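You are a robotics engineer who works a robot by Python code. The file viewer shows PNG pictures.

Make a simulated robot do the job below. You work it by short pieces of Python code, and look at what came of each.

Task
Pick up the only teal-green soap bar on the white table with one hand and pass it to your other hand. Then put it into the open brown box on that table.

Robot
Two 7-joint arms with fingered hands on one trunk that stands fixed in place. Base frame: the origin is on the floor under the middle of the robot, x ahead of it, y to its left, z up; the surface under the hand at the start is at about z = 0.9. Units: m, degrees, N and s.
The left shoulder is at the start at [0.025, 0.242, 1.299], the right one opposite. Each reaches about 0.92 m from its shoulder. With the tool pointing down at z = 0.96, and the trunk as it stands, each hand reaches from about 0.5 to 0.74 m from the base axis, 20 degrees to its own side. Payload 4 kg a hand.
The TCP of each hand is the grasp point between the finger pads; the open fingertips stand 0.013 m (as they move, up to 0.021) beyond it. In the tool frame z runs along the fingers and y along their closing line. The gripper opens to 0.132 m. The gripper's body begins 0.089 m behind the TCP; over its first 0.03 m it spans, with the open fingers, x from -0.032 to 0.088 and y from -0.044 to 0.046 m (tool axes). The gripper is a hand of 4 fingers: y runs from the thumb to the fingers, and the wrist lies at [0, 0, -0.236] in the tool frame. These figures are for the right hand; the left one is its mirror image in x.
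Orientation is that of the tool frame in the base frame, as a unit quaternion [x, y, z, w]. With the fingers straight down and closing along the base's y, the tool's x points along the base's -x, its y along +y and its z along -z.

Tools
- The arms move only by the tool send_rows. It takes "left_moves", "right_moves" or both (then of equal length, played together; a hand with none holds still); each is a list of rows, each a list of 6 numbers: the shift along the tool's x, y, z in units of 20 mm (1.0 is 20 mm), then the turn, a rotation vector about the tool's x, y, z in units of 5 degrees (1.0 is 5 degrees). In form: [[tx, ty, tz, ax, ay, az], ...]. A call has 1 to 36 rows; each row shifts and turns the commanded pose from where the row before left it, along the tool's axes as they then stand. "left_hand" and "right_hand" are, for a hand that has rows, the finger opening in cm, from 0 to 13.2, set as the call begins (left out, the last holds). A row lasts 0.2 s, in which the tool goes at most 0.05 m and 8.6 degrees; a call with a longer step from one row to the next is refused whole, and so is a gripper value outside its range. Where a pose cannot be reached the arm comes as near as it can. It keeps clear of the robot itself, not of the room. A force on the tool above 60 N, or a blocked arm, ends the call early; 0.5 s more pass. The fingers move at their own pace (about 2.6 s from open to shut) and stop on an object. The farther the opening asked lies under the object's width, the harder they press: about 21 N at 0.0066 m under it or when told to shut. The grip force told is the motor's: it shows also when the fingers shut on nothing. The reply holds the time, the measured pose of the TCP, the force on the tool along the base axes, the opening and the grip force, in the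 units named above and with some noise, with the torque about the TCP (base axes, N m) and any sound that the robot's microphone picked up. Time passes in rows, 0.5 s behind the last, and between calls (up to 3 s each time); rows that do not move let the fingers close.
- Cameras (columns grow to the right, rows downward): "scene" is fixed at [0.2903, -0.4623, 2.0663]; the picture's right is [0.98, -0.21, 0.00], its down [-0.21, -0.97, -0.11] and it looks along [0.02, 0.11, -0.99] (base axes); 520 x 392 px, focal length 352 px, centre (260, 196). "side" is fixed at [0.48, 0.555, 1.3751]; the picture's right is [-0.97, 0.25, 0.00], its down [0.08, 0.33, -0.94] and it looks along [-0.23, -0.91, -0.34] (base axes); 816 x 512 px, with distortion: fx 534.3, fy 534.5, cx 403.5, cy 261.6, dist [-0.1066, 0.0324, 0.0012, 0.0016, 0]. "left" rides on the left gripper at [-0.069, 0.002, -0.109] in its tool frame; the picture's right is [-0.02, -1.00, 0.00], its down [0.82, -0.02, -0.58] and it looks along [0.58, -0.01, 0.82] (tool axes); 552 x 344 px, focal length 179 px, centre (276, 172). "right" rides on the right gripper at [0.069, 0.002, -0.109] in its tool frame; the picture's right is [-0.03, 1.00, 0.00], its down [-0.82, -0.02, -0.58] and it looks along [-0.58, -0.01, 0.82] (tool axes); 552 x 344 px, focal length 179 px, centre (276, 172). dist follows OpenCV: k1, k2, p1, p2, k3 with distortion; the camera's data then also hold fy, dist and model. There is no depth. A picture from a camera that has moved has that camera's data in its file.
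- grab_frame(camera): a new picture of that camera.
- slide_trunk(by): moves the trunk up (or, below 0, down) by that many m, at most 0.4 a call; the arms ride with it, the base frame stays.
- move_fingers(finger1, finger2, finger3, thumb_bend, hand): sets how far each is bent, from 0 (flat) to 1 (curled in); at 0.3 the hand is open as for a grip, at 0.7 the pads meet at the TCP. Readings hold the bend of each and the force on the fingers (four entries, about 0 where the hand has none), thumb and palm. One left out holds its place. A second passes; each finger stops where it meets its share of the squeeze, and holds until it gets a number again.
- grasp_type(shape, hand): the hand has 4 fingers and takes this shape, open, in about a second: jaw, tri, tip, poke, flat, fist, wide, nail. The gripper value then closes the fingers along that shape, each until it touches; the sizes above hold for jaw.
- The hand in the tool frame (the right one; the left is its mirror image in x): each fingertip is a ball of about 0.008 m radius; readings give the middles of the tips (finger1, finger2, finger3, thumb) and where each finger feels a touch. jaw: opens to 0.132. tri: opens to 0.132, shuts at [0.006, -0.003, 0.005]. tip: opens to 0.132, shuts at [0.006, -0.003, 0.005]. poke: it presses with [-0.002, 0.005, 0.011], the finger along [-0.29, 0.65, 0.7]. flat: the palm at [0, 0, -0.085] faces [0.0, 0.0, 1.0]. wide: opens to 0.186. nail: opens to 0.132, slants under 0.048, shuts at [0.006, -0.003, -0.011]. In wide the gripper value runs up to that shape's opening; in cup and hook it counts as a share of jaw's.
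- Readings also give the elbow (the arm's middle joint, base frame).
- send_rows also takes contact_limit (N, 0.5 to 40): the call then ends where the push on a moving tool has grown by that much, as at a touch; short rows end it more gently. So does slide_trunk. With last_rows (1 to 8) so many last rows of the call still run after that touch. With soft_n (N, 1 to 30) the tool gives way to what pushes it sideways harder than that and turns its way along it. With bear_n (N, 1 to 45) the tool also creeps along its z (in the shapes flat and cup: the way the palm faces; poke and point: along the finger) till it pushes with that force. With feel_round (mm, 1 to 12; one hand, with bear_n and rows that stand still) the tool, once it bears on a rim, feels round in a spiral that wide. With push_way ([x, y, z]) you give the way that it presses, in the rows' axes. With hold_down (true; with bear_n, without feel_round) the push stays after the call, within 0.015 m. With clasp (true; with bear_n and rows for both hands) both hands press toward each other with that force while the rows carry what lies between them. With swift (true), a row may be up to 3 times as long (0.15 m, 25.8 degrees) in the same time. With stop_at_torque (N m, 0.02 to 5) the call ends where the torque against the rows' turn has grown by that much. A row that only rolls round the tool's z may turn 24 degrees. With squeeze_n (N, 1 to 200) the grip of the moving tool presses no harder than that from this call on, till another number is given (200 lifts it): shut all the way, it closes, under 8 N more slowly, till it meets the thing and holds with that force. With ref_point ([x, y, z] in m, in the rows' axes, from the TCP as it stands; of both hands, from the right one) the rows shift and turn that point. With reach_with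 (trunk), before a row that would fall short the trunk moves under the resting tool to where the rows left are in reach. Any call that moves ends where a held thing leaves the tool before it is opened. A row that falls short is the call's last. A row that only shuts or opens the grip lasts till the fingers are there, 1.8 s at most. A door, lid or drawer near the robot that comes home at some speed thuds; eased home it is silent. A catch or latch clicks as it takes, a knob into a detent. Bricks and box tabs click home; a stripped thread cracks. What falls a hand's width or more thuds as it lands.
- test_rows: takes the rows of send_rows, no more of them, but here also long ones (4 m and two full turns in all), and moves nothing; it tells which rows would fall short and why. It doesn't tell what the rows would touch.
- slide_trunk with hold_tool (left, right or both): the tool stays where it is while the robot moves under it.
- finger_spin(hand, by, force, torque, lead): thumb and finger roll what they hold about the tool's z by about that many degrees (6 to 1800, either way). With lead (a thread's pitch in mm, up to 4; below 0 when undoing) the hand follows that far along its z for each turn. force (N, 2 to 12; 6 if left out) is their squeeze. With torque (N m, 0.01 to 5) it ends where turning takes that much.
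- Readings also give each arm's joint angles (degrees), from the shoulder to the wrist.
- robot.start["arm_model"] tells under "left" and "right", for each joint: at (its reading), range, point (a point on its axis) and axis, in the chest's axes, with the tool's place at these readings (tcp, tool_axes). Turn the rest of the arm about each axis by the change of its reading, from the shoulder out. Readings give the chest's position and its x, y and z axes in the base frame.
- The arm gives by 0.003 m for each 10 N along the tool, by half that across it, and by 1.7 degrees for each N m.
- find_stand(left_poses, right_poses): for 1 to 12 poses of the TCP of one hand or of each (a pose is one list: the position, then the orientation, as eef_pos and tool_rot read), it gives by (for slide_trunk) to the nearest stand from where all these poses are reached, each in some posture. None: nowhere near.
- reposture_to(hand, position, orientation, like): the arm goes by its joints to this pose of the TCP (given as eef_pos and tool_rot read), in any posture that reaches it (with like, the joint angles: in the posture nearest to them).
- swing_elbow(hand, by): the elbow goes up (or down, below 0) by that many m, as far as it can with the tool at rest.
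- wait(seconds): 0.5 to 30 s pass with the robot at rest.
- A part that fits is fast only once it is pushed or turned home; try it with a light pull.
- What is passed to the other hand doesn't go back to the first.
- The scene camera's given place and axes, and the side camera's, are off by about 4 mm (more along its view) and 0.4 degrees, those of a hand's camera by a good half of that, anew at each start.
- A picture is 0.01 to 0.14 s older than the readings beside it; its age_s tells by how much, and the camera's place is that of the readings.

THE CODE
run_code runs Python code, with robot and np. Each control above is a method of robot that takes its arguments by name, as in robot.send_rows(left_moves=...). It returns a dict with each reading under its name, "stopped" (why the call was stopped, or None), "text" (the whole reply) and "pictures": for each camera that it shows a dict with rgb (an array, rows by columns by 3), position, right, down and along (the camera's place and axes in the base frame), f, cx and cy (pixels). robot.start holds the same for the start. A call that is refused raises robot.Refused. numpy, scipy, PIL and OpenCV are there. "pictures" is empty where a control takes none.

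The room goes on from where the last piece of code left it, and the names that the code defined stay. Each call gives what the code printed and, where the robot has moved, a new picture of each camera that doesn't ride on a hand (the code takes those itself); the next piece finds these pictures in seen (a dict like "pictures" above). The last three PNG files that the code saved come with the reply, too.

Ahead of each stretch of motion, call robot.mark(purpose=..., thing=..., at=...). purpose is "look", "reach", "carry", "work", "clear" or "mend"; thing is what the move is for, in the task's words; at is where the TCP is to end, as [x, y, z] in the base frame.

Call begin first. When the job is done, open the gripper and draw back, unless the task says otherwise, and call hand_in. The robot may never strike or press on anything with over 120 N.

Request:
begin()

```text
The code runs in /workdir/runs/start0.
time_s: 0.0
left_eef_pos: [0.4639, -0.0809, 1.2413]
left_tool_rot: [-0.001, 1.0, -0.001, -0.001]
left_contact_force: [0.6, 0.2, 0.6]
left_moment: [-0.02, 0.02, 0.02]
left_width: 0.132
left_grip_force: 0.0
left_shape: jaw
left_bend: [0.3, 0.3, 0.3, 0.3]
left_finger forces: [0.0, 0.0, 0.0, 0.1, 0.0, 0.1]
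left_fingertips: [[-0.0176, 0.0742, 0.0052], [0.0177, 0.0744, 0.0054], [0.0182, -0.0746, 0.0052], [-0.0183, -0.0743, 0.0046]]
left_joint angles: [111.8, 2.0, -87.3, 76.0, -70.6, 98.1, -14.1]
left_elbow: [0.3582, 0.222, 1.4252]
right_eef_pos: [0.3152, -0.441, 1.2703]
right_tool_rot: [-0.001, 1.0, 0.0, 0.001]
right_contact_force: [1.1, -0.1, -0.2]
right_moment: [0.02, -0.02, 0.01]
right_width: 0.1318
right_grip_force: 0.3
right_shape: jaw
right_bend: [0.3, 0.3, 0.3, 0.3]
right_finger forces: [0.0, 0.1, 0.0, 0.0, 0.0, 0.0]
right_fingertips: [[0.018, 0.0742, 0.0054], [-0.0174, 0.0741, 0.0051], [-0.0179, -0.0744, 0.0043], [0.0172, -0.0739, 0.0055]]
right_joint angles: [14.9, 110.5, 9.7, 117.0, -60.8, 101.0, 119.1]
right_elbow: [0.0234, -0.5722, 1.4312]
trunk travel left (down, up): [-0.525, 0.23]
chest position: [0.0057, 0.0001, 1.2974]
chest axes: [[0.9998, 0.0001, -0.021], [-0.0001, 1.0, 0.0001], [0.021, -0.0001, 0.9998]]
at 0 s; pictures: scene, side
```

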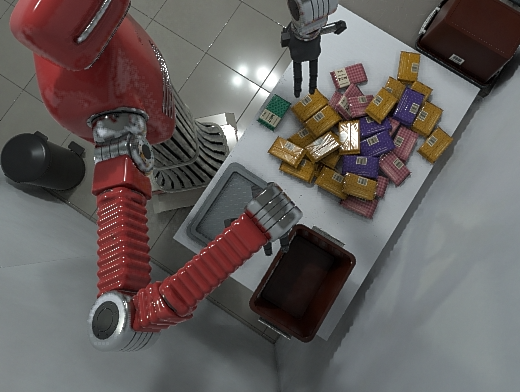

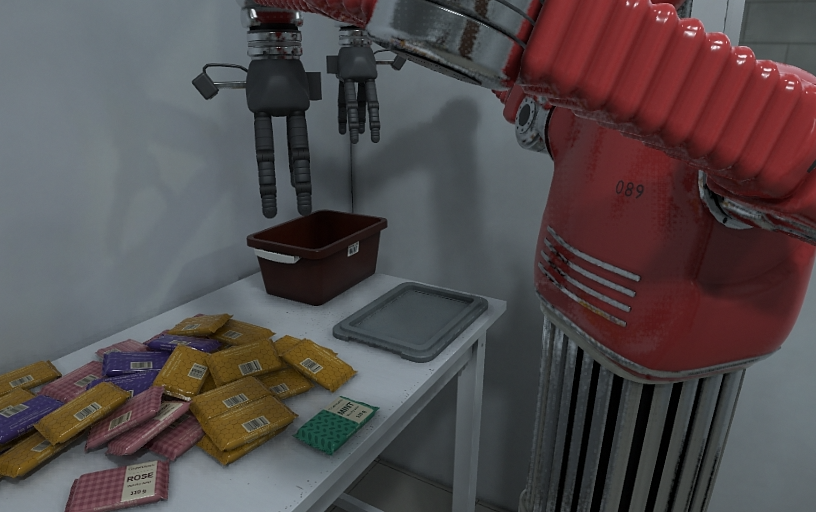

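```python
from PIL import Image
import cv2
print(robot.start.keys())
P={}
for c in ['scene','side','left','right']:
    r=robot.grab_frame(camera=c)
    P[c]=r['pictures'][c]
    print(c,{k:v for k,v in P[c].items() if k!='rgb'})
Image.fromarray(P['scene']['rgb']).resize((1560,1176),Image.LANCZOS).save('scene.png')
Image.fromarray(np.vstack([P['left']['rgb'],P['right']['rgb']])).resize((1104,1376),Image.LANCZOS).save('hands.png')
Image.fromarray(P['side']['rgb']).resize((1632,1024),Image.LANCZOS).save('side.png')
print(robot.start['arm_model'])
```

```text
dict_keys(['stopped', 'text', 'time_s', 'left_eef_pos', 'left_tool_rot', 'left_contact_force', 'left_moment', 'left_width', 'left_grip_force', 'left_shape', 'left_bend', 'left_finger forces', 'left_fingertips', 'left_joint angles', 'left_elbow', 'right_eef_pos', 'right_tool_rot', 'right_contact_force', 'right_moment', 'right_width', 'right_grip_force', 'right_shape', 'right_bend', 'right_finger forces', 'right_fingertips', 'right_joint angles', 'right_elbow', 'trunk travel left (down, up)', 'chest position', 'chest axes', 'pictures', 'arm_model'])
scene {'position': array([ 0.2903, -0.4623,  2.0663]), 'right': array([ 0.978 , -0.2086,  0.    ]), 'down': array([-0.2074, -0.9723, -0.108 ]), 'along': array([ 0.0225,  0.1056, -0.9942]), 'f': 352.4, 'cx': 260.0, 'cy': 196.0, 'age_s': 0.044}
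side {'position': array([0.48  , 0.555 , 1.3751]), 'right': array([-0.969 ,  0.2471,  0.    ]), 'down': array([ 0.0839,  0.3288, -0.9407]), 'along': array([-0.2325, -0.9115, -0.3393]), 'f': 534.3, 'cx': 403.5, 'cy': 261.6, 'fy': 534.5, 'dist': array([-0.1066,  0.0324,  0.0012,  0.0016,  0.    ]), 'model': 'radial', 'age_s': 0.041}
left {'position': array([ 0.5335, -0.0792,  1.3507]), 'right': array([ 2.790e-02, -9.997e-01,  9.000e-04]), 'down': array([-0.8168, -0.0223,  0.5765]), 'along': array([-0.5762, -0.0167, -0.8171]), 'f': 179.0, 'cx': 276.0, 'cy': 172.0, 'age_s': 0.032}
right {'position': array([ 0.2479, -0.4373,  1.381 ]), 'right': array([ 0.0254,  0.9997, -0.0013]), 'down': array([ 0.8172, -0.0201,  0.576 ]), 'along': array([ 0.5758, -0.0157, -0.8175]), 'f': 179.0, 'cx': 276.0, 'cy': 172.0, 'age_s': 0.035}
{'left': {'at': [111.8, 2.02, -87.32, 75.97, -70.64, 98.05, -14.15], 'range': [[-66.0, 170.0], [-23.0, 147.0], [-147.0, 147.0], [2.0, 144.0], [-164.0, 164.0], [-115.0, 115.0], [-172.0, 172.0]], 'point': [[0.0191, 0.1705, 0.0015], [0.0191, 0.2425, 0.0015], [0.1175, 0.2462, 0.0409], [0.3476, 0.2242, 0.1347], [0.4003, 0.1324, 0.1605], [0.4535, -0.0806, 0.1927], [0.4547, -0.0806, 0.1377]], 'axis': [[0.0, -1.0, 0.0001], [-0.372, 0.0001, 0.9282], [-0.9276, -0.0353, -0.3718], [0.3732, -0.0467, -0.9266], [-0.2399, 0.9599, -0.145], [0.9693, 0.2452, 0.0202], [-0.0208, -0.0001, 0.9998]], 'slides': [False, False, False, False, False, False, False], 'tcp': [0.4584, -0.0806, -0.0436], 'tool_axes': [[-0.9998, -0.0009, -0.0208], [-0.0009, 1.0, 0.0], [0.0208, 0.0001, -0.9998]]}, 'right': {'at': [14.91, 110.48, 9.74, 117.0, -60.79, 101.04, 119.14], 'range': [[-66.0, 170.0], [-23.0, 147.0], [-147.0, 147.0], [2.0, 144.0], [-164.0, 164.0], [-115.0, 115.0], [-172.0, 172.0]], 'point':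 [[0.0191, -0.1703, 0.0015], [0.0191, -0.2423, 0.0015], [0.0095, -0.3417, 0.0374], [0.0153, -0.5717, 0.1336], [0.1147, -0.5467, 0.1705], [0.304, -0.4406, 0.217], [0.3052, -0.4406, 0.162]], 'axis': [[0.0, -1.0, 0.0001], [-0.9661, 0.0, -0.258], [-0.0903, -0.9368, 0.3381], [-0.4016, 0.3449, 0.8484], [0.853, 0.478, 0.2095], [-0.4869, 0.8734, -0.0104], [0.0211, -0.0001, -0.9998]], 'slides': [False, False, False, False, False, False, False], 'tcp': [0.309, -0.4406, -0.0193], 'tool_axes': [[-0.9998, -0.0001, -0.0211], [-0.0001, 1.0, -0.0001], [0.0211, -0.0001, -0.9998]]}}
at 0 s; pictures: scene.png, hands.png, side.png
```

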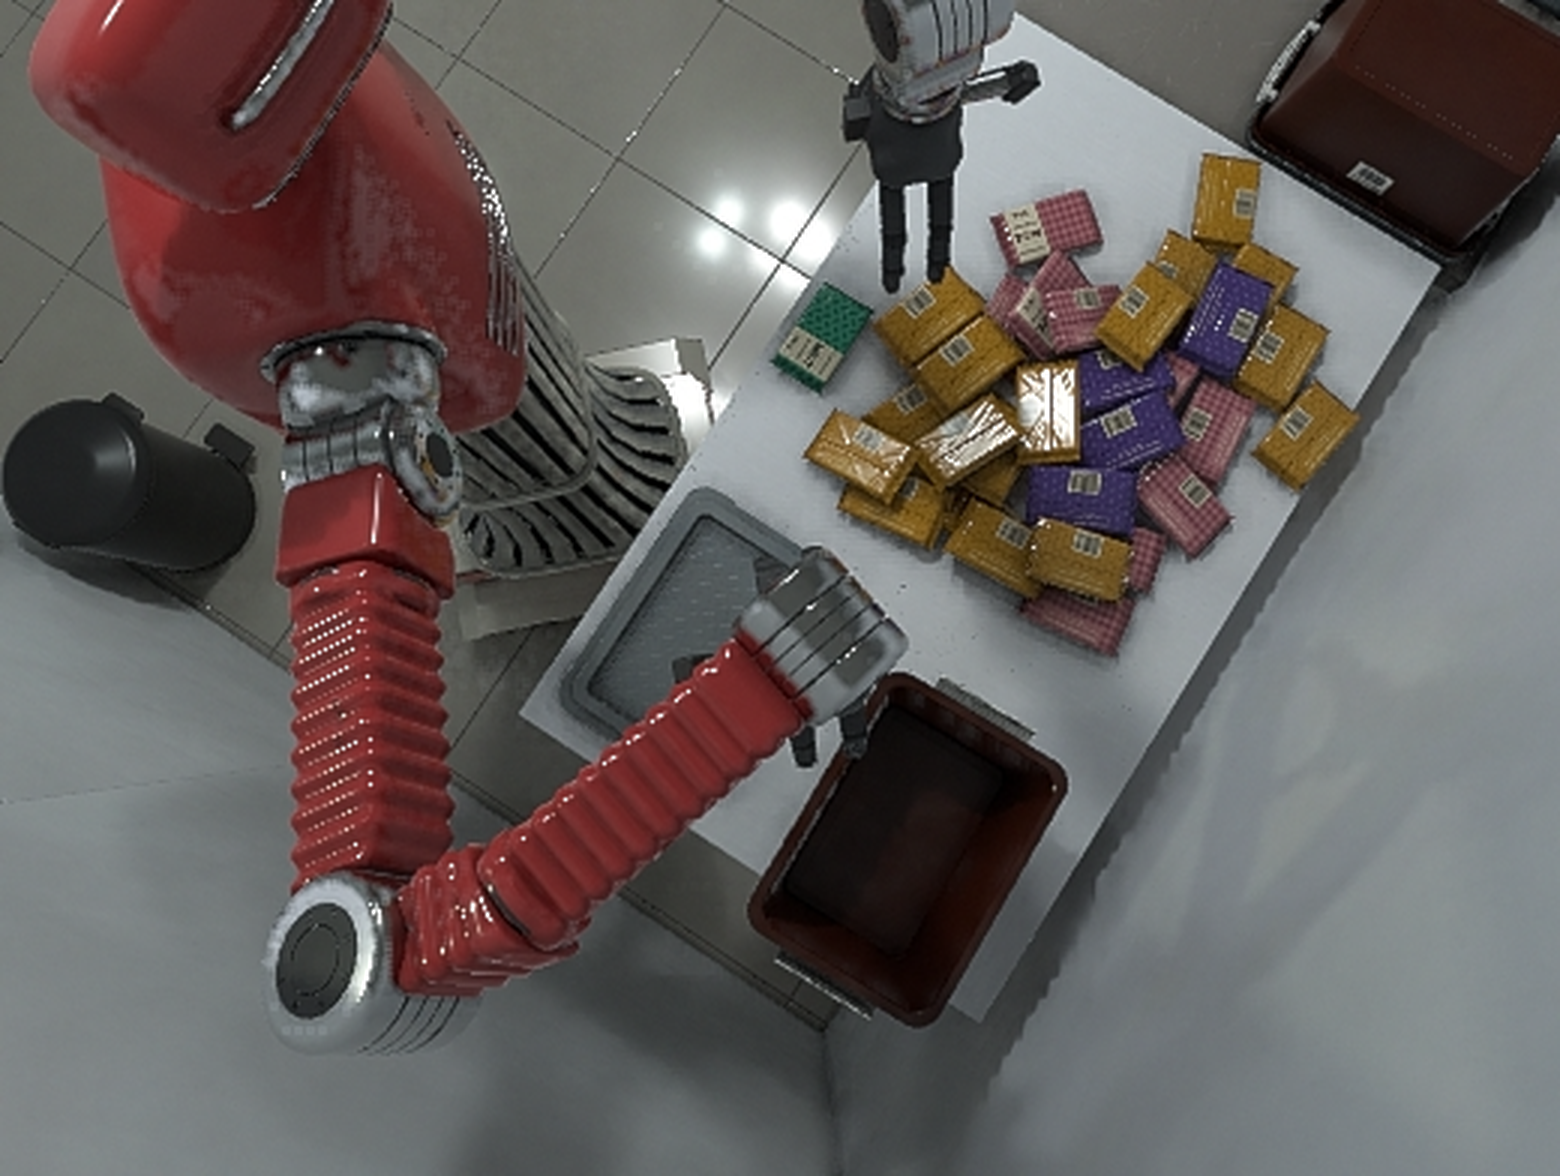

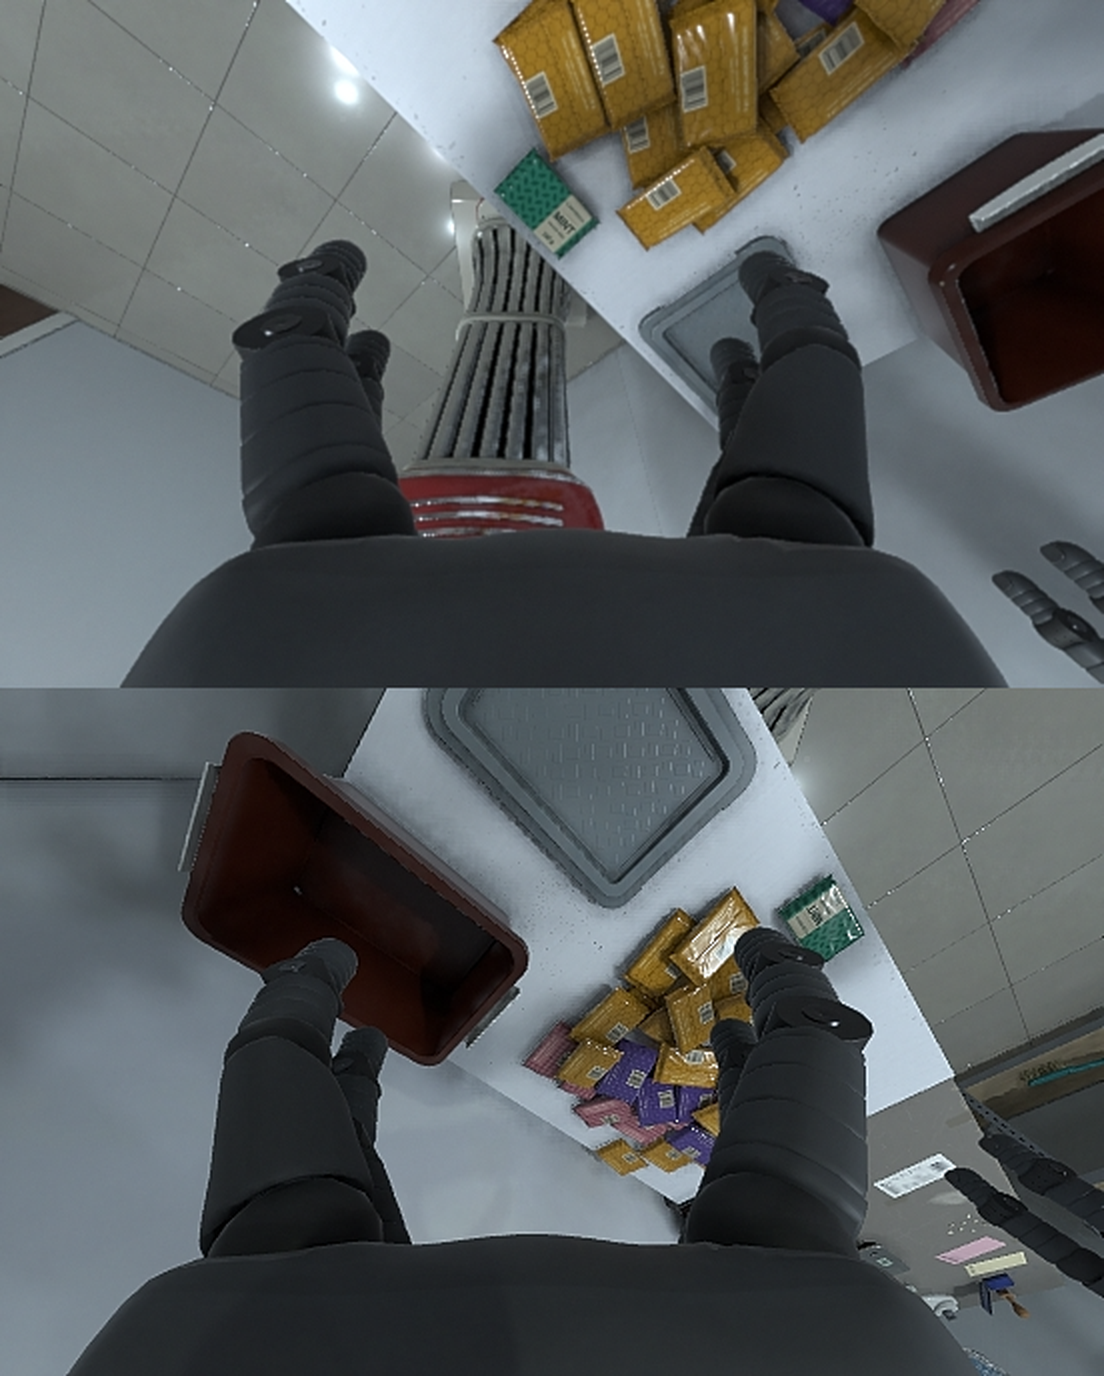

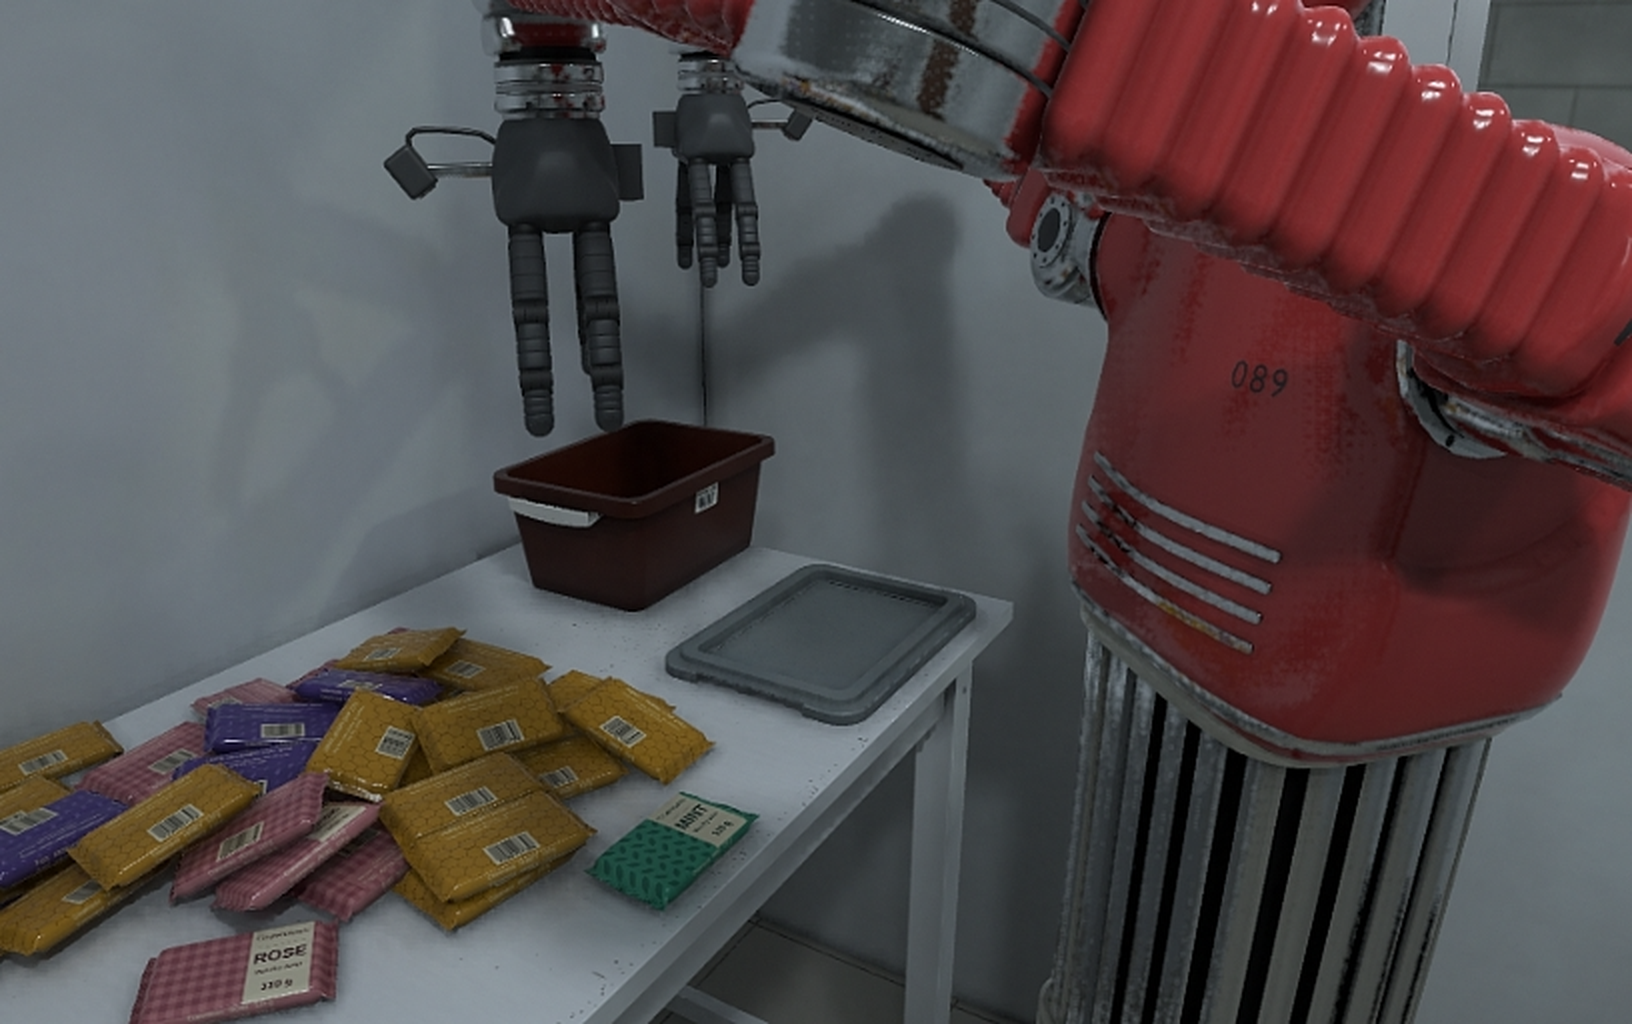

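```python
def avg(c,n=6):
    ims=[robot.grab_frame(camera=c)['pictures'][c] for _ in range(n)]
    p=dict(ims[-1]); p['rgb']=np.mean([i['rgb'].astype(float) for i in ims],0).astype(np.uint8); return p
for c in P: P[c]=avg(c)
def crop(p,cx,cy,w,h,s,grid=10):
    x0=int(cx-w/2);y0=int(cy-h/2)
    im=Image.fromarray(p['rgb']).crop((x0,y0,x0+w,y0+h)).resize((w*s,h*s),Image.BICUBIC)
    a=np.array(im).copy()
    a=(255*(a/255.)**0.75).astype(np.uint8)
    for x in range((x0//grid+1)*grid,x0+w,grid):
        X=int((x-x0+.5)*s); cv2.line(a,(X,0),(X,8),(255,255,0),1); cv2.putText(a,str(x),(X-12,20),0,.4,(255,255,0),1)
    for y in range((y0//grid+1)*grid,y0+h,grid):
        Y=int((y-y0+.5)*s); cv2.line(a,(0,Y),(8,Y),(255,255,0),1); cv2.putText(a,str(y),(10,Y+4),0,.4,(255,255,0),1)
    return a,(x0,y0,s)
a,o1=crop(P['side'],336,425,110,80,10); Image.fromarray(a).save('a.png')
b,o2=crop(P['scene'],275,112,60,60,12);c_,o3=crop(P['left'],273,102,70,60,12)
Image.fromarray(np.hstack([b,c_])).save('b.png')
d,o4=crop(P['right'],411,114,60,60,12); Image.fromarray(d).save('c.png')
print(o1,o2,o3,o4)
```

```text
(281, 385, 10) (245, 82, 12) (238, 72, 12) (381, 84, 12)
at 0 s; pictures: a.png, b.png, c.png
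```

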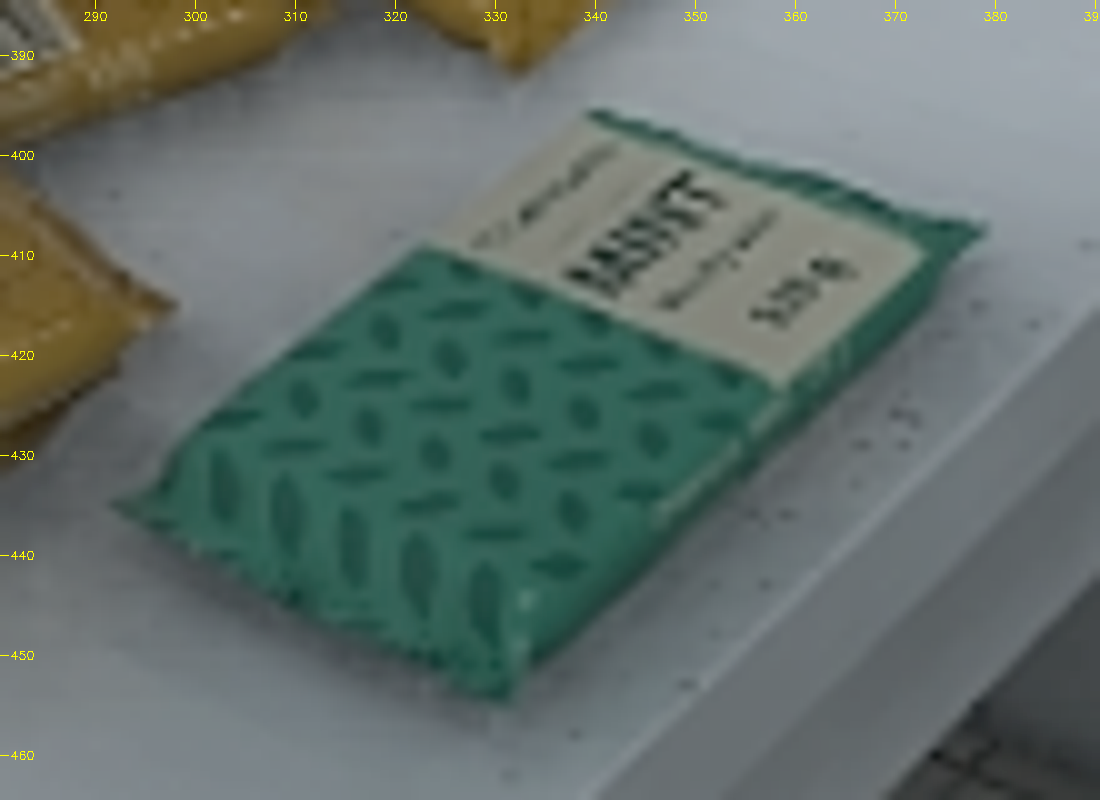

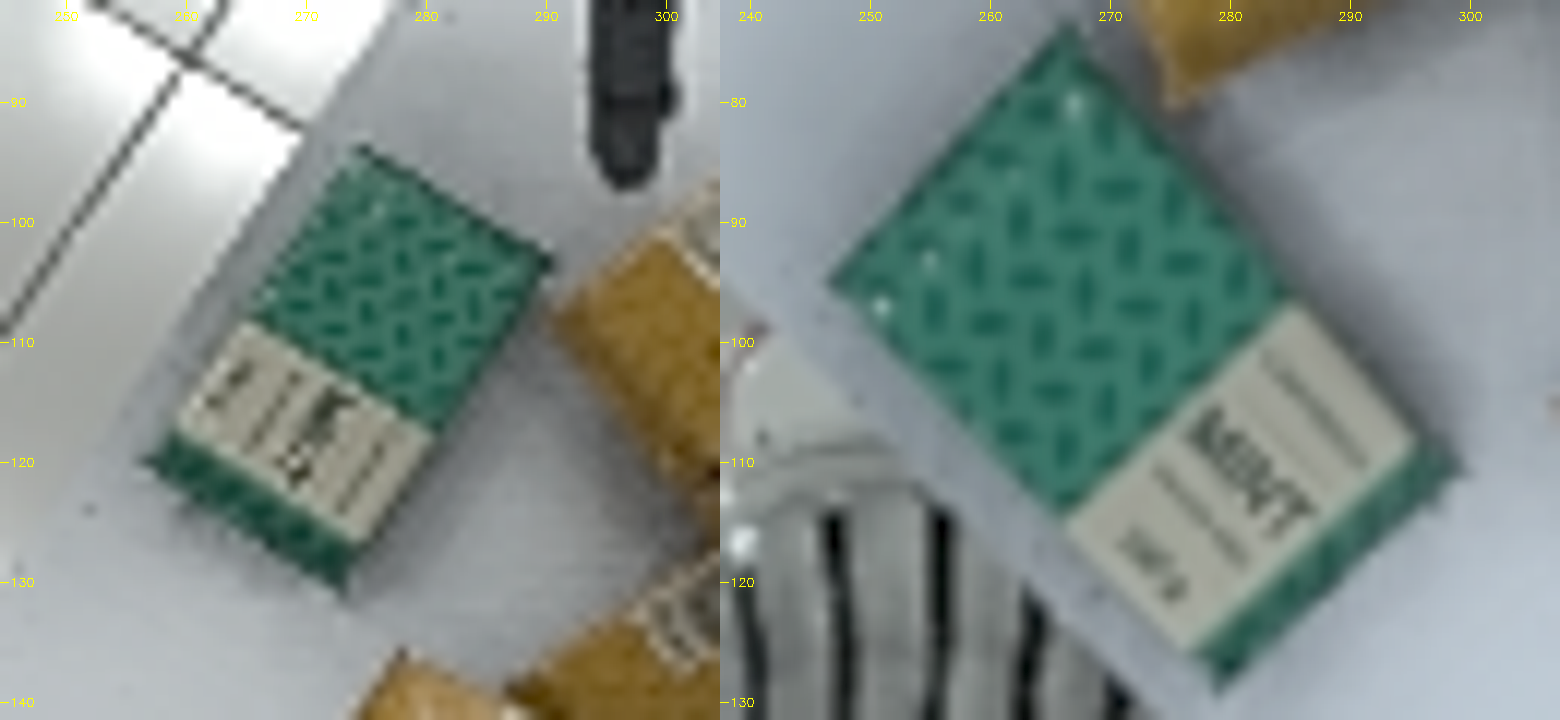

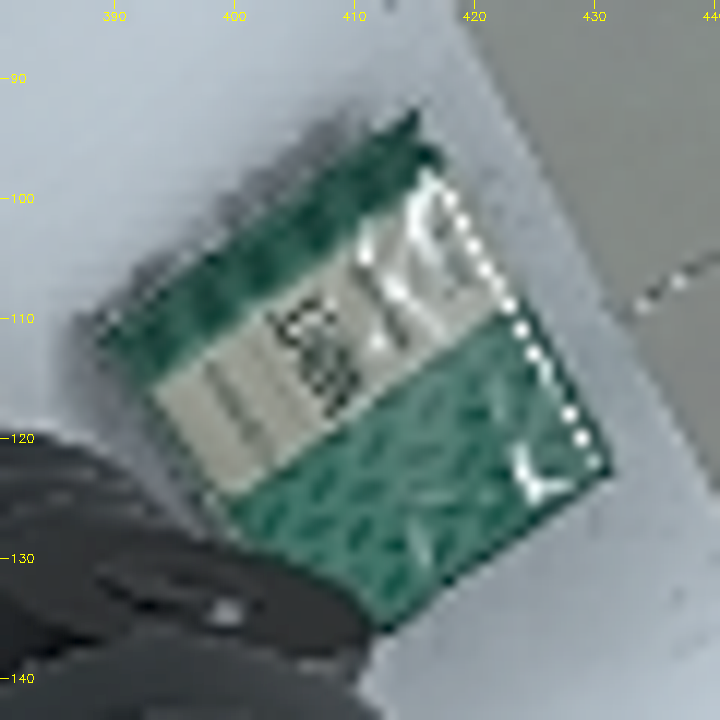

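```python
from scipy.spatial.transform import Rotation as Rot, Slerp
np.set_printoptions(precision=4,suppress=True,linewidth=150)
def ray(p,u,v):
    if 'dist' in p:
        K=np.array([[p['f'],0,p['cx']],[0,p['fy'],p['cy']],[0,0,1]])
        x,y=cv2.undistortPoints(np.array([[[u,v]]],float),K,p['dist'])[0,0]
    else: x,y=(u-p['cx'])/p['f'],(v-p['cy'])/p['f']
    d=x*p['right']+y*p['down']+p['along']; return np.array(p['position']),d/np.linalg.norm(d)
def tri(obs):
    A=np.zeros((3,3));b=np.zeros(3);R=[]
    for p,u,v in obs:
        o,d=ray(p,u,v);M=np.eye(3)-np.outer(d,d);A+=M;b+=M@o;R.append((o,M))
    x=np.linalg.solve(A,b);return x,[round(float(np.linalg.norm(M@(x-o))),4) for o,M in R]
def onz(p,u,v,z):
    o,d=ray(p,u,v);return o+d*(z-o[2])/d[2]
def proj(p,X):
    q=np.array(X)-p['position'];x,y,z=q@p['right'],q@p['down'],q@p['along']
    if 'dist' in p:
        K=np.array([[p['f'],0,p['cx']],[0,p['fy'],p['cy']],[0,0,1]])
        return cv2.projectPoints(np.array([[x,y,z]]),np.zeros(3),np.zeros(3),K,p['dist'])[0][0,0]
    return np.array([p['cx']+p['f']*x/z,p['cy']+p['f']*y/z])
def S(x,y):return (P['side'],281+x/10,385+y/10)
def T(x,y):return (P['scene'],245+x/12,82+y/12)
def L(x,y):return (P['left'],238+(x-720)/12,72+y/12)
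def R_(x,y):return (P['right'],381+x/12,84+y/12)
pts={
'A near edge, pattern end':[S(512,703),T(358,143),L(828,285),R_(615,470)],
'B far, pattern end':[S(108,505),T(556,263),L(1068,20)],
'C near edge, label end':[S(988,229),T(138,461),L(1222,690),R_(417,108)],
'D far, label end':[S(588,110),T(346,597),L(1465,468),R_(92,335)],
'label1':[S(785,388),T(245,322),L(1066,522),R_(515,310)],
'label2':[S(425,246),T(435,436),L(1295,303),R_(222,500)],
'label3':[S(922,254),T(172,425),L(1188,650),R_(430,170)],
'label4':[S(580,119),T(358,545),L(1418,438),R_(150,390)],
}
X={}
for k,o in pts.items():
    X[k],e=tri(o);print(k,X[k],e, tri(o[2:])[0] if len(o)==4 else '')
# box
def S2(x,y):return (P['side'],x/2,y/2)
def T3(x,y):return (P['scene'],x/3,y/3)
def R2(x,y):return (P['right'],x/2,(y-688)/2)
print('box',tri([S2(632,506),T3(890,675),R2(526,955)]))
print('box',tri([S2(495,474),T3(1068,775),R2(432,1064)]))
print('box',tri([S2(774,439),T3(750,915),R2(240,733)]))
print('box',tri([S2(650,420),T3(922,1025),R2(182,915)]))
print('table',tri([S2(1013,602),T3(521,713)]))
```

```text
A near edge, pattern end [ 0.4348 -0.0112  0.9035] [0.003, 0.0072, 0.003, 0.0039] [ 0.4337 -0.0127  0.8995]
B far, pattern end [ 0.4834 -0.0577  0.9114] [0.0029, 0.0039, 0.0037] 
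C near edge, label end [ 0.3544 -0.0917  0.9084] [0.0036, 0.0073, 0.0034, 0.0046] [ 0.3534 -0.0938  0.9033]
D far, label end [ 0.4033 -0.1407  0.9048] [0.0015, 0.0071, 0.0019, 0.0065] [ 0.4007 -0.1423  0.898 ]
label1 [ 0.3922 -0.0582  0.9126] [0.0051, 0.006, 0.003, 0.0025] [ 0.3925 -0.0607  0.9112]
label2 [ 0.436  -0.103   0.9121] [0.0039, 0.0079, 0.0024, 0.0047] [ 0.4352 -0.1052  0.9074]
label3 [ 0.3655 -0.0846  0.911 ] [0.0035, 0.0077, 0.0023, 0.0051] [ 0.3643 -0.0868  0.9059]
label4 [ 0.4098 -0.1289  0.9124] [0.0041, 0.0067, 0.0032, 0.0041] [ 0.4097 -0.1311  0.9078]
box (array([ 0.3995, -0.4636,  1.0297]), [0.0013, 0.0056, 0.0058])
box (array([ 0.54  , -0.5919,  1.0365]), [0.0031, 0.0079, 0.0056])
box (array([ 0.2158, -0.6567,  1.0391]), [0.0053, 0.0072, 0.0084])
box (array([ 0.3493, -0.7867,  1.0378]), [0.0037, 0.0091, 0.0074])
table (array([ 0.0074, -0.4127,  0.9035]), [0.004, 0.004])
at 0 s; pictures: none, as the robot has not moved
```

```python
def projN(p,Xs):
    q=Xs-p['position'];x,y,z=q@p['right'],q@p['down'],q@p['along']
    x=x/z;y=y/z
    if 'dist' in p:
        k1,k2,p1,p2,_=p['dist'];r2=x*x+y*y;f=1+k1*r2+k2*r2*r2
        x,y=x*f+2*p1*x*y+p2*(r2+2*x*x),y*f+p1*(r2+2*y*y)+2*p2*x*y
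    return p['cx']+p['f']*x,p['cy']+p['f']*y
def rect(p,c,ang,z,half=0.12,n=600):
    e1=np.array([np.cos(ang),np.sin(ang),0]);e2=np.array([-np.sin(ang),np.cos(ang),0])
    g=np.linspace(-half,half,n);A,B=np.meshgrid(g,-g)
    Xs=np.array([c[0],c[1],z])+A[...,None]*e1+B[...,None]*e2
    u,v=projN(p,Xs)
    im=cv2.remap(p['rgb'],(u-.5).astype(np.float32),(v-.5).astype(np.float32),cv2.INTER_CUBIC)
    im=(255*(im/255.)**0.7).astype(np.uint8)
    for t in np.arange(-half,half+1e-6,0.02):
        k=int(round((t+half)/(2*half)*(n-1)))
        for s in np.arange(-half,half+1e-6,0.02):
            j=int(round((s+half)/(2*half)*(n-1)));cv2.circle(im,(k,j),1,(255,0,0),-1)
    cv2.drawMarker(im,(n//2,n//2),(255,255,0),0,14)
    return im
c0=[0.419,-0.076]
ims=[rect(P[c],c0,np.radians(45),0.911) for c in ['scene','side','left','right']]
Image.fromarray(np.vstack([np.hstack(ims[:2]),np.hstack(ims[2:])])).save('a.png')
y,e=tri([S(178,306),T(552,315),L(1172,108)]);print('yellow corner',y,e,Rot.from_euler('z',-45,degrees=True).apply(y-[*c0,0]))
y,e=tri([S(522,76),T(402,650),(P['left'],617/2,211/2)]);print('yellow2 corner',y,e,Rot.from_euler('z',-45,degrees=True).apply(y-[*c0,0]))
def frame(z,y):
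    z=np.array(z,float);z/=np.linalg.norm(z);y=np.array(y,float);y-=z*(y@z);y/=np.linalg.norm(y)
    return Rot.from_matrix(np.c_[np.cross(y,z),y,z])
def rows_from(poses):
    out=[]
    for (p0,r0),(p1,r1) in zip(poses[:-1],poses[1:]):
        out.append(list(r0.inv().apply(p1-p0)/0.02)+list((r0.inv()*r1).as_rotvec(degrees=True)/5))
    return [[float(v) for v in r] for r in out]
st=robot.start
pL=np.array(st['left_eef_pos']);rL=Rot.from_quat(st['left_tool_rot'])
pR=np.array(st['right_eef_pos']);rR=Rot.from_quat(st['right_tool_rot'])
rG=frame([0,0,-1],[-1,1,0]);pG=np.array([0.419,-0.076,0.918])
print(robot.test_rows(left_moves=rows_from([(pL,rL),(pG+[0,0,.1],rG),(pG,rG)]))['text'])
```

```text
yellow corner [ 0.4731 -0.0774  0.9288] [0.0049, 0.0058, 0.0032] [ 0.0373 -0.0393  0.9288]
yellow2 corner [ 0.4165 -0.1567  0.9062] [0.0054, 0.0045, 0.0046] [-0.0588 -0.0553  0.9062]
every row is in reach
left fingertips at the last pose, as now bent (base frame): [[0.38, -0.01, 0.916], [0.354, -0.035, 0.916], [0.459, -0.14, 0.916], [0.484, -0.115, 0.916]]
at 0 s; pictures: scene, side, a.png
```

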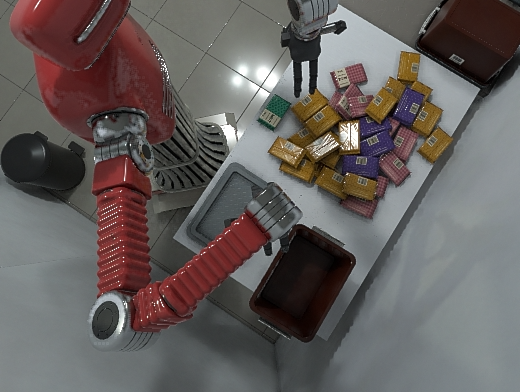

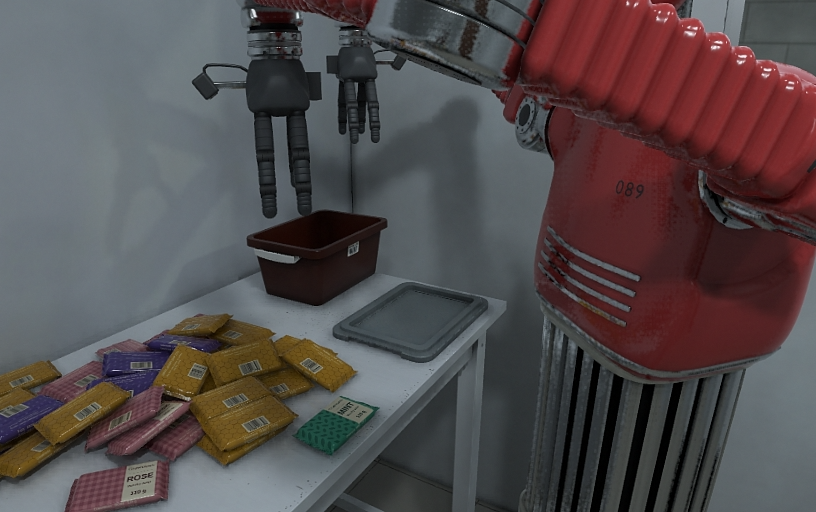

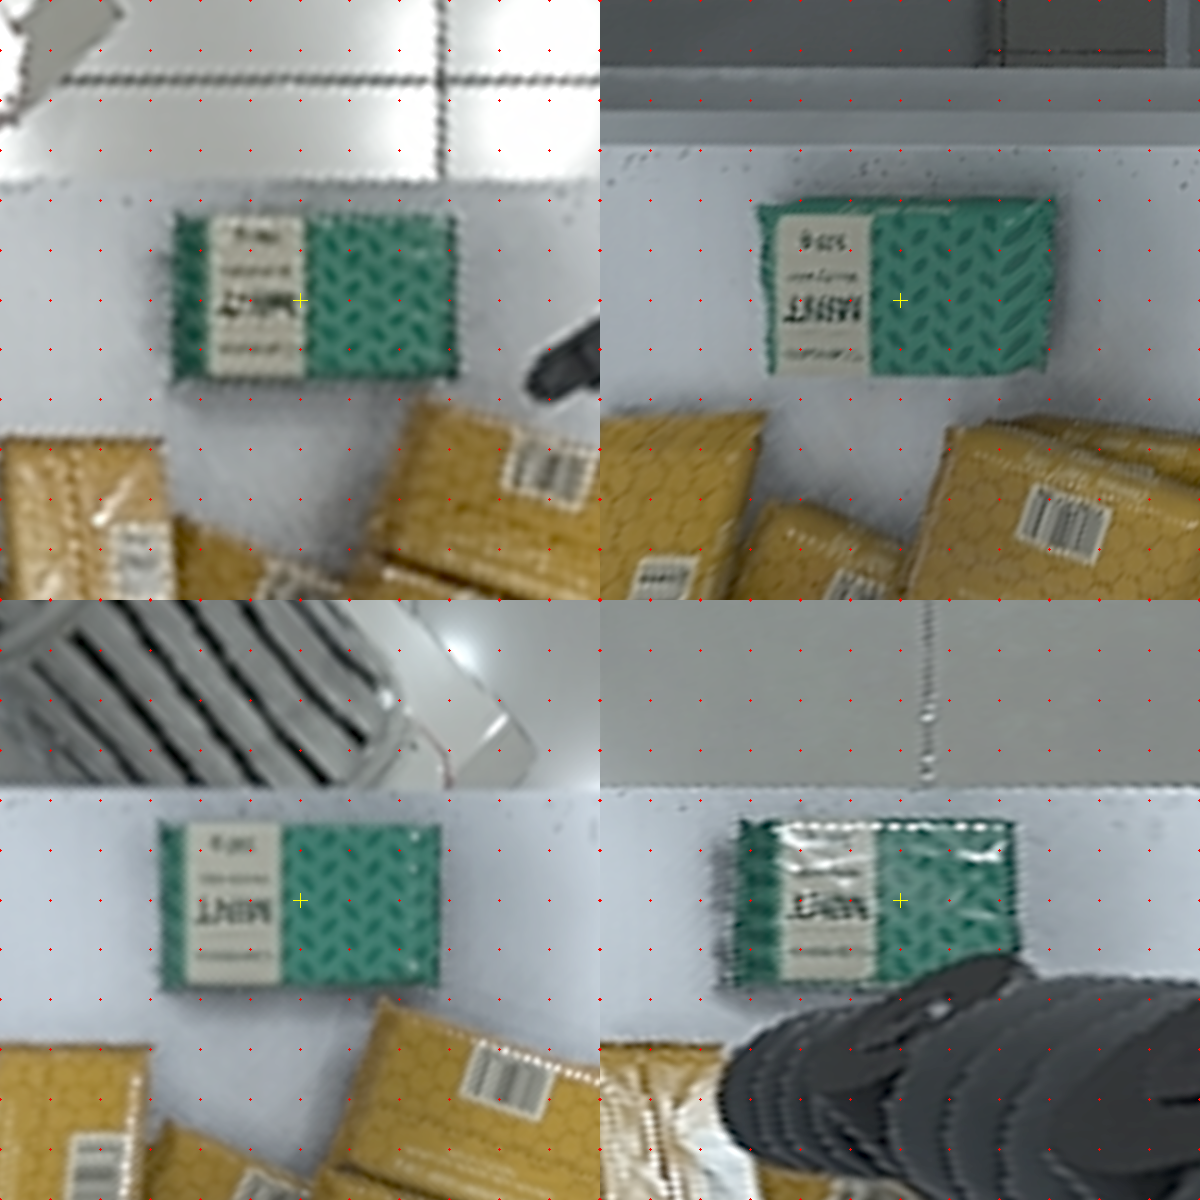

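```python
AM=st['arm_model'];CP=np.array(st['chest position']);CA=np.array(st['chest axes']).T
def fk(h,q):
    m=AM[h];Rm=np.eye(3);t=np.zeros(3);ax=[];pt=[]
    for i in range(7):
        a=np.array(m['axis'][i]);a=a/np.linalg.norm(a);p=np.array(m['point'][i])
        ax.append(CA@Rm@a);pt.append(CP+CA@(Rm@p+t))
        Ri=Rot.from_rotvec(a*np.radians(q[i]-m['at'][i])).as_matrix()
        t=Rm@(p-Ri@p)+t;Rm=Rm@Ri
    return CP+CA@(Rm@np.array(m['tcp'])+t),Rot.from_matrix(CA@Rm@np.array(m['tool_axes']).T),np.array(ax),np.array(pt)
def ik(h,q,p,r,it=25):
    q=np.array(q,float);rg=np.array(AM[h]['range']);mid=rg.mean(1);hw=(rg[:,1]-rg[:,0])/2
    for k in range(it):
        pp,rr,ax,pt=fk(h,q);e=np.r_[p-pp,0.3*(r*rr.inv()).as_rotvec()]
        J=np.vstack([np.cross(ax,pp-pt).T,0.3*ax.T]);Ji=J.T@np.linalg.inv(J@J.T+1e-5*np.eye(6))
        g=-((q-mid)/hw)**7*0.03 if k<it-5 else np.zeros(7)
        q=np.clip(q+np.degrees(Ji@e+(np.eye(7)-Ji@J)@g),rg[:,0],rg[:,1])
    return q,np.linalg.norm(e)
def follow(h,q,poses,n=8):
    tot=0;worst=0;mm=999;rg=np.array(AM[h]['range']);qs=[]
    for (p0,r0),(p1,r1) in zip(poses[:-1],poses[1:]):
        s=Slerp([0,1],Rot.concatenate([r0,r1]))
        for t in np.linspace(0,1,n+1)[1:]:
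            q2,e=ik(h,q,p0+(p1-p0)*t,s(t),10);tot+=np.abs(q2-q).sum();q=q2;worst=max(worst,e);mm=min(mm,(q-rg[:,0]).min(),(rg[:,1]-q).min())
        qs.append(q)
    return qs,tot,worst,mm
qL0=np.array(st['left_joint angles']);qR0=np.array(st['right_joint angles'])
qs,tot,w,mm=follow('left',qL0,[(pL,rL),(pG+[0,0,.1],rG),(pG,rG),(pG+[0,0,.1],rG)]);print(np.round(qs),tot,w,mm);qLg=qs[-1]
pB=np.array([0.376,-0.625,0.92])
for H in [np.array([0.45,-0.10,1.15]),np.array([0.45,-0.2,1.15])]:
  for az in [-110,-90,-70]:
    zL=np.array([np.cos(np.radians(az)),np.sin(np.radians(az)),0])
    base=Rot.from_rotvec(np.cross([0,0,-1],zL)*np.pi/2)*rG
    for roll in [-90,-45,0,45,90]:
        rl=base*Rot.from_euler('z',roll,degrees=True)
        ql,tl,wl,ml=follow('left',qLg,[(pG+[0,0,.1],rG),(H,rl)])
        for sg in [1,-1]:
            rr=frame(-zL,sg*rl.as_matrix()[:,0])
            best=None
            for sb in [1,-1]:
                rB=frame([0,0,-1],[sb,sb,0])
                qr,tr,wr,mr=follow('right',qR0,[(pR,rR),(H+zL*.1,rr),(H,rr),(pB+[0,0,.2],rB),(pB,rB)],6)
                if wr<0.003 and wl<0.003: print(H,az,roll,sg,sb,'xL',np.round(rl.as_matrix()[:,0],2),'L',int(tl),int(ml),'R',int(tr),int(mr),np.round(ql[-1]),np.round(qr[1]))
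```

```text
[[  99.    4. -106.   94.  -83.   75.   43.]
 [  88.    2. -111.   89.  -93.   69.   43.]
 [  96.    5. -102.   94.  -86.   78.   43.]] 221.79006191426507 3.5797674600124563e-16 20.581661952933388
[ 0.45 -0.1   1.15] -110 -90 1 1 xL [ 0.85 -0.31  0.42] L 230 30 R 883 0 [ 64.  27. -74.  86. -25.  55.  66.] [-66. 122.  33. 122.  66.  38.  76.]
[ 0.45 -0.1   1.15] -110 -90 1 -1 xL [ 0.85 -0.31  0.42] L 230 30 R 1262 0 [ 64.  27. -74.  86. -25.  55.  66.] [-66. 122.  33. 122.  66.  38.  76.]
[ 0.45 -0.1   1.15] -110 -90 -1 1 xL [ 0.85 -0.31  0.42] L 230 30 R 915 4 [ 64.  27. -74.  86. -25.  55.  66.] [  9.   9.   8. 122. -91.  77.  17.]
[ 0.45 -0.1   1.15] -110 -90 -1 -1 xL [ 0.85 -0.31  0.42] L 230 30 R 793 1 [ 64.  27. -74.  86. -25.  55.  66.] [  9.   9.   8. 122. -91.  77.  17.]
[ 0.45 -0.1   1.15] -110 -45 1 1 xL [ 0.32 -0.12  0.94] L 194 32 R 684 15 [ 59.  25. -66.  86. -33.  57.  27.] [ 10.  39. -11. 122. -73.  46. 148.]
[ 0.45 -0.1   1.15] -110 0 1 1 xL [-0.4   0.14  0.91] L 251 34 R 701 15 [ 56.  24. -61.  86. -39.  59. -15.] [  8.  28.  -3. 122. -81.  57. 106.]
[ 0.45 -0.1   1.15] -110 0 -1 1 xL [-0.4   0.14  0.91] L 251 34 R 930 0 [ 56.  24. -61.  86. -39.  59. -15.] [-57. 135.  17. 122.  78.  53. 159.]
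[ 0.45 -0.1   1.15] -110 45 1 1 xL [-0.88  0.32  0.34] L 346 35 R 1369 4 [ 54.  23. -58.  86. -41.  61. -58.] [  77.   69. -101.  122.   33.   22.  -32.]
[ 0.45 -0.1   1.15] -110 45 1 -1 xL [-0.88  0.32  0.34] L 346 35 R 1153 11 [ 54.  23. -58.  86. -41.  61. -58.] [  77.   69. -101.  122.   33.   22.  -32.]
[ 0.45 -0.1   1.15] -110 45 -1 1 xL [-0.88  0.32  0.34] L 346 35 R 914 1 [ 54.  23. -58.  86. -41.  61. -58.] [-65. 123.  31. 122.  68.  40. 120.]
[ 0.45 -0.1   1.15] -110 90 1 1 xL [-0.85  0.31 -0.42] L 470 30 R 915 4 [  55.   23.  -59.   86.  -40.   60. -104.] [  9.   9.   8. 122. -91.  77.  17.]
[ 0.45 -0.1   1.15] -110 90 1 -1 xL [-0.85  0.31 -0.42] L 470 30 R 793 1 [  55.   23.  -59.   86.  -40.   60. -104.] [  9.   9.   8. 122. -91.  77.  17.]
[ 0.45 -0.1   1.15] -110 90 -1 1 xL [-0.85  0.31 -0.42] L 470 30 R 883 0 [  55.   23.  -59.   86.  -40.   60. -104.] [-66. 122.  33. 122.  66.  38.  76.]
[ 0.45 -0.1   1.15] -110 90 -1 -1 xL [-0.85  0.31 -0.42] L 470 30 R 1262 0 [  55.   23.  -59.   86.  -40.   60. -104.] [-66. 122.  33. 122.  66.  38.  76.]
[ 0.45 -0.1   1.15] -90 -90 -1 1 xL [ 0.71 -0.    0.71] L 233 33 R 1046 4 [ 56.  34. -69. 105. -41.  27.  59.] [ 20.  15.   3. 106. -75.  89. -10.]
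[ 0.45 -0.1   1.15] -90 -90 -1 -1 xL [ 0.71 -0.    0.71] L 233 33 R 764 1 [ 56.  34. -69. 105. -41.  27.  59.] [ 20.  15.   3. 106. -75.  89. -10.]
[ 0.45 -0.1   1.15] -90 -45 -1 -1 xL [ 0. -0.  1.] L 231 34 R 886 0 [ 51.  32. -63. 105. -50.  30.  21.] [ 20.  16.   3. 106. -74.  88. -55.]
[ 0.45 -0.1   1.15] -90 0 1 1 xL [-0.71 -0.    0.71] L 296 33 R 688 15 [ 49.  32. -60. 105. -54.  32. -21.] [ 21.  28.  -8. 106. -64.  75.  75.]
[ 0.45 -0.1   1.15] -90 0 -1 1 xL [-0.71 -0.    0.71] L 296 33 R 795 1 [ 49.  32. -60. 105. -54.  32. -21.] [-60. 142.  18. 106.  55.  66. 162.]
[ 0.45 -0.1   1.15] -90 45 1 1 xL [-1. -0. -0.] L 419 26 R 863 6 [ 51.  32. -63. 105. -50.  30. -69.] [ 20.  18.   1. 106. -73.  86.  34.]
[ 0.45 -0.1   1.15] -90 45 -1 1 xL [-1. -0. -0.] L 419 26 R 701 1 [ 51.  32. -63. 105. -50.  30. -69.] [-65. 134.  29. 106.  45.  59. 124.]
[ 0.45 -0.1   1.15] -90 90 1 1 xL [-0.71  0.   -0.71] L 312 14 R 1046 4 [  84.   35. -105.  105. -149.  -24.    0.] [ 20.  15.   3. 106. -75.  89. -10.]
[ 0.45 -0.1   1.15] -90 90 1 -1 xL [-0.71  0.   -0.71] L 312 14 R 764 1 [  84.   35. -105.  105. -149.  -24.    0.] [ 20.  15.   3. 106. -75.  89. -10.]
[ 0.45 -0.1   1.15] -70 -90 -1 -1 xL [0.4  0.14 0.91] L 383 23 R 824 0 [  46.   35.  -65.  120. -136.   14.  127.] [ 33.  20. -10.  88. -60.  99. -39.]
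[ 0.45 -0.1   1.15] -70 45 1 1 xL [-0.88 -0.32 -0.34] L 330 0 R 1046 0 [  54.   37.  -74.  120. -163.   10.   24.] [ 33.  21. -10.  88. -60.  99.   6.]
[ 0.45 -0.2   1.15] -110 -90 1 1 xL [ 0.85 -0.31  0.42] L 224 28 R 719 15 [ 64.  13. -74.  77. -30.  50.  69.] [ 25.  76. -42. 115.  -6.  36. 139.]
[ 0.45 -0.2   1.15] -110 -90 -1 1 xL [ 0.85 -0.31  0.42] L 224 28 R 1520 10 [ 64.  13. -74.  77. -30.  50.  69.] [  97.   79. -122.  115.   23.   39.  -67.]
[ 0.45 -0.2   1.15] -110 -90 -1 -1 xL [ 0.85 -0.31  0.42] L 224 28 R 1165 10 [ 64.  13. -74.  77. -30.  50.  69.] [  97.   79. -122.  115.   23.   39.  -67.]
[ 0.45 -0.2   1.15] -110 -45 1 1 xL [ 0.32 -0.12  0.94] L 185 30 R 725 15 [ 60.  11. -66.  77. -40.  53.  29.] [ 42.  79. -61. 115.   3.  36.  86.]
[ 0.45 -0.2   1.15] -110 0 1 1 xL [-0.4   0.14  0.91] L 240 32 R 910 14 [ 57.   9. -61.  77. -46.  56. -12.] [ 69.  80. -91. 115.  13.  37.  32.]
[ 0.45 -0.2   1.15] -110 0 1 -1 xL [-0.4   0.14  0.91] L 240 32 R 913 6 [ 57.   9. -61.  77. -46.  56. -12.] [ 69.  80. -91. 115.  13.  37.  32.]
[ 0.45 -0.2   1.15] -110 45 1 1 xL [-0.88  0.32  0.34] L 332 31 R 1136 15 [ 55.   9. -59.  77. -49.  57. -56.] [  80.   80. -104.  115.   17.   38.  -16.]
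[ 0.45 -0.2   1.15] -110 45 1 -1 xL [-0.88  0.32  0.34] L 332 31 R 963 13 [ 55.   9. -59.  77. -49.  57. -56.] [  80.   80. -104.  115.   17.   38.  -16.]
[ 0.45 -0.2   1.15] -110 45 -1 1 xL [-0.88  0.32  0.34] L 332 31 R 868 8 [ 55.   9. -59.  77. -49.  57. -56.] [-54. 112.  20. 115.  44.  47. 141.]
[ 0.45 -0.2   1.15] -110 90 1 1 xL [-0.85  0.31 -0.42] L 456 32 R 1520 10 [  56.    9.  -60.   77.  -47.   56. -102.] [  97.   79. -122.  115.   23.   39.  -67.]
[ 0.45 -0.2   1.15] -110 90 1 -1 xL [-0.85  0.31 -0.42] L 456 32 R 1165 10 [  56.    9.  -60.   77.  -47.   56. -102.] [  97.   79. -122.  115.   23.   39.  -67.]
[ 0.45 -0.2   1.15] -110 90 -1 1 xL [-0.85  0.31 -0.42] L 456 32 R 719 15 [  56.    9.  -60.   77.  -47.   56. -102.] [ 25.  76. -42. 115.  -6.  36. 139.]
[ 0.45 -0.2   1.15] -90 -90 1 1 xL [ 0.71 -0.    0.71] L 219 31 R 645 1 [ 59.  20. -73.  97. -51.  21.  68.] [-62. 124.  25.  99.  33.  69.  88.]
[ 0.45 -0.2   1.15] -90 -90 -1 1 xL [ 0.71 -0.    0.71] L 219 31 R 1049 2 [ 59.  20. -73.  97. -51.  21.  68.] [ 20.  24.  10.  99. -64.  96. -14.]
[ 0.45 -0.2   1.15] -90 -90 -1 -1 xL [ 0.71 -0.    0.71] L 219 31 R 751 1 [ 59.  20. -73.  97. -51.  21.  68.] [ 20.  24.  10.  99. -64.  96. -14.]
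[ 0.45 -0.2   1.15] -90 -45 1 1 xL [ 0. -0.  1.] L 192 32 R 779 0 [ 54.  18. -67.  97. -62.  25.  30.] [-62. 124.  25.  99.  33.  69.  43.]
[ 0.45 -0.2   1.15] -90 -45 1 -1 xL [ 0. -0.  1.] L 192 32 R 935 1 [ 54.  18. -67.  97. -62.  25.  30.] [-62. 124.  25.  99.  33.  69.  43.]
[ 0.45 -0.2   1.15] -90 -45 -1 -1 xL [ 0. -0.  1.] L 192 32 R 833 6 [ 54.  18. -67.  97. -62.  25.  30.] [ 20.  26.   8.  99. -63.  94. -60.]
[ 0.45 -0.2   1.15] -90 0 1 1 xL [-0.71 -0.    0.71] L 263 33 R 697 6 [ 52.  18. -65.  97. -65.  27. -13.] [ 19.  32.   3.  99. -58.  88.  72.]
[ 0.45 -0.2   1.15] -90 45 1 1 xL [-1. -0. -0.] L 384 14 R 842 3 [ 103.   11. -130.   97.  -98.  -40.   13.] [ 20.  27.   8.  99. -62.  93.  30.]
[ 0.45 -0.2   1.15] -90 45 -1 1 xL [-1. -0. -0.] L 384 14 R 652 5 [ 103.   11. -130.   97.  -98.  -40.   13.] [-60. 127.  20.  99.  37.  71. 130.]
[ 0.45 -0.2   1.15] -90 90 1 1 xL [-0.71  0.   -0.71] L 299 7 R 1049 2 [  77.   21.  -97.   97. -156.  -15.    6.] [ 20.  24.  10.  99. -64.  96. -14.]
[ 0.45 -0.2   1.15] -90 90 1 -1 xL [-0.71  0.   -0.71] L 299 7 R 751 1 [  77.   21.  -97.   97. -156.  -15.    6.] [ 20.  24.  10.  99. -64.  96. -14.]
[ 0.45 -0.2   1.15] -90 90 -1 1 xL [-0.71  0.   -0.71] L 299 7 R 645 1 [  77.   21.  -97.   97. -156.  -15.    6.] [-62. 124.  25.  99.  33.  69.  88.]
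at 0 s; pictures: none, as the robot has not moved
```

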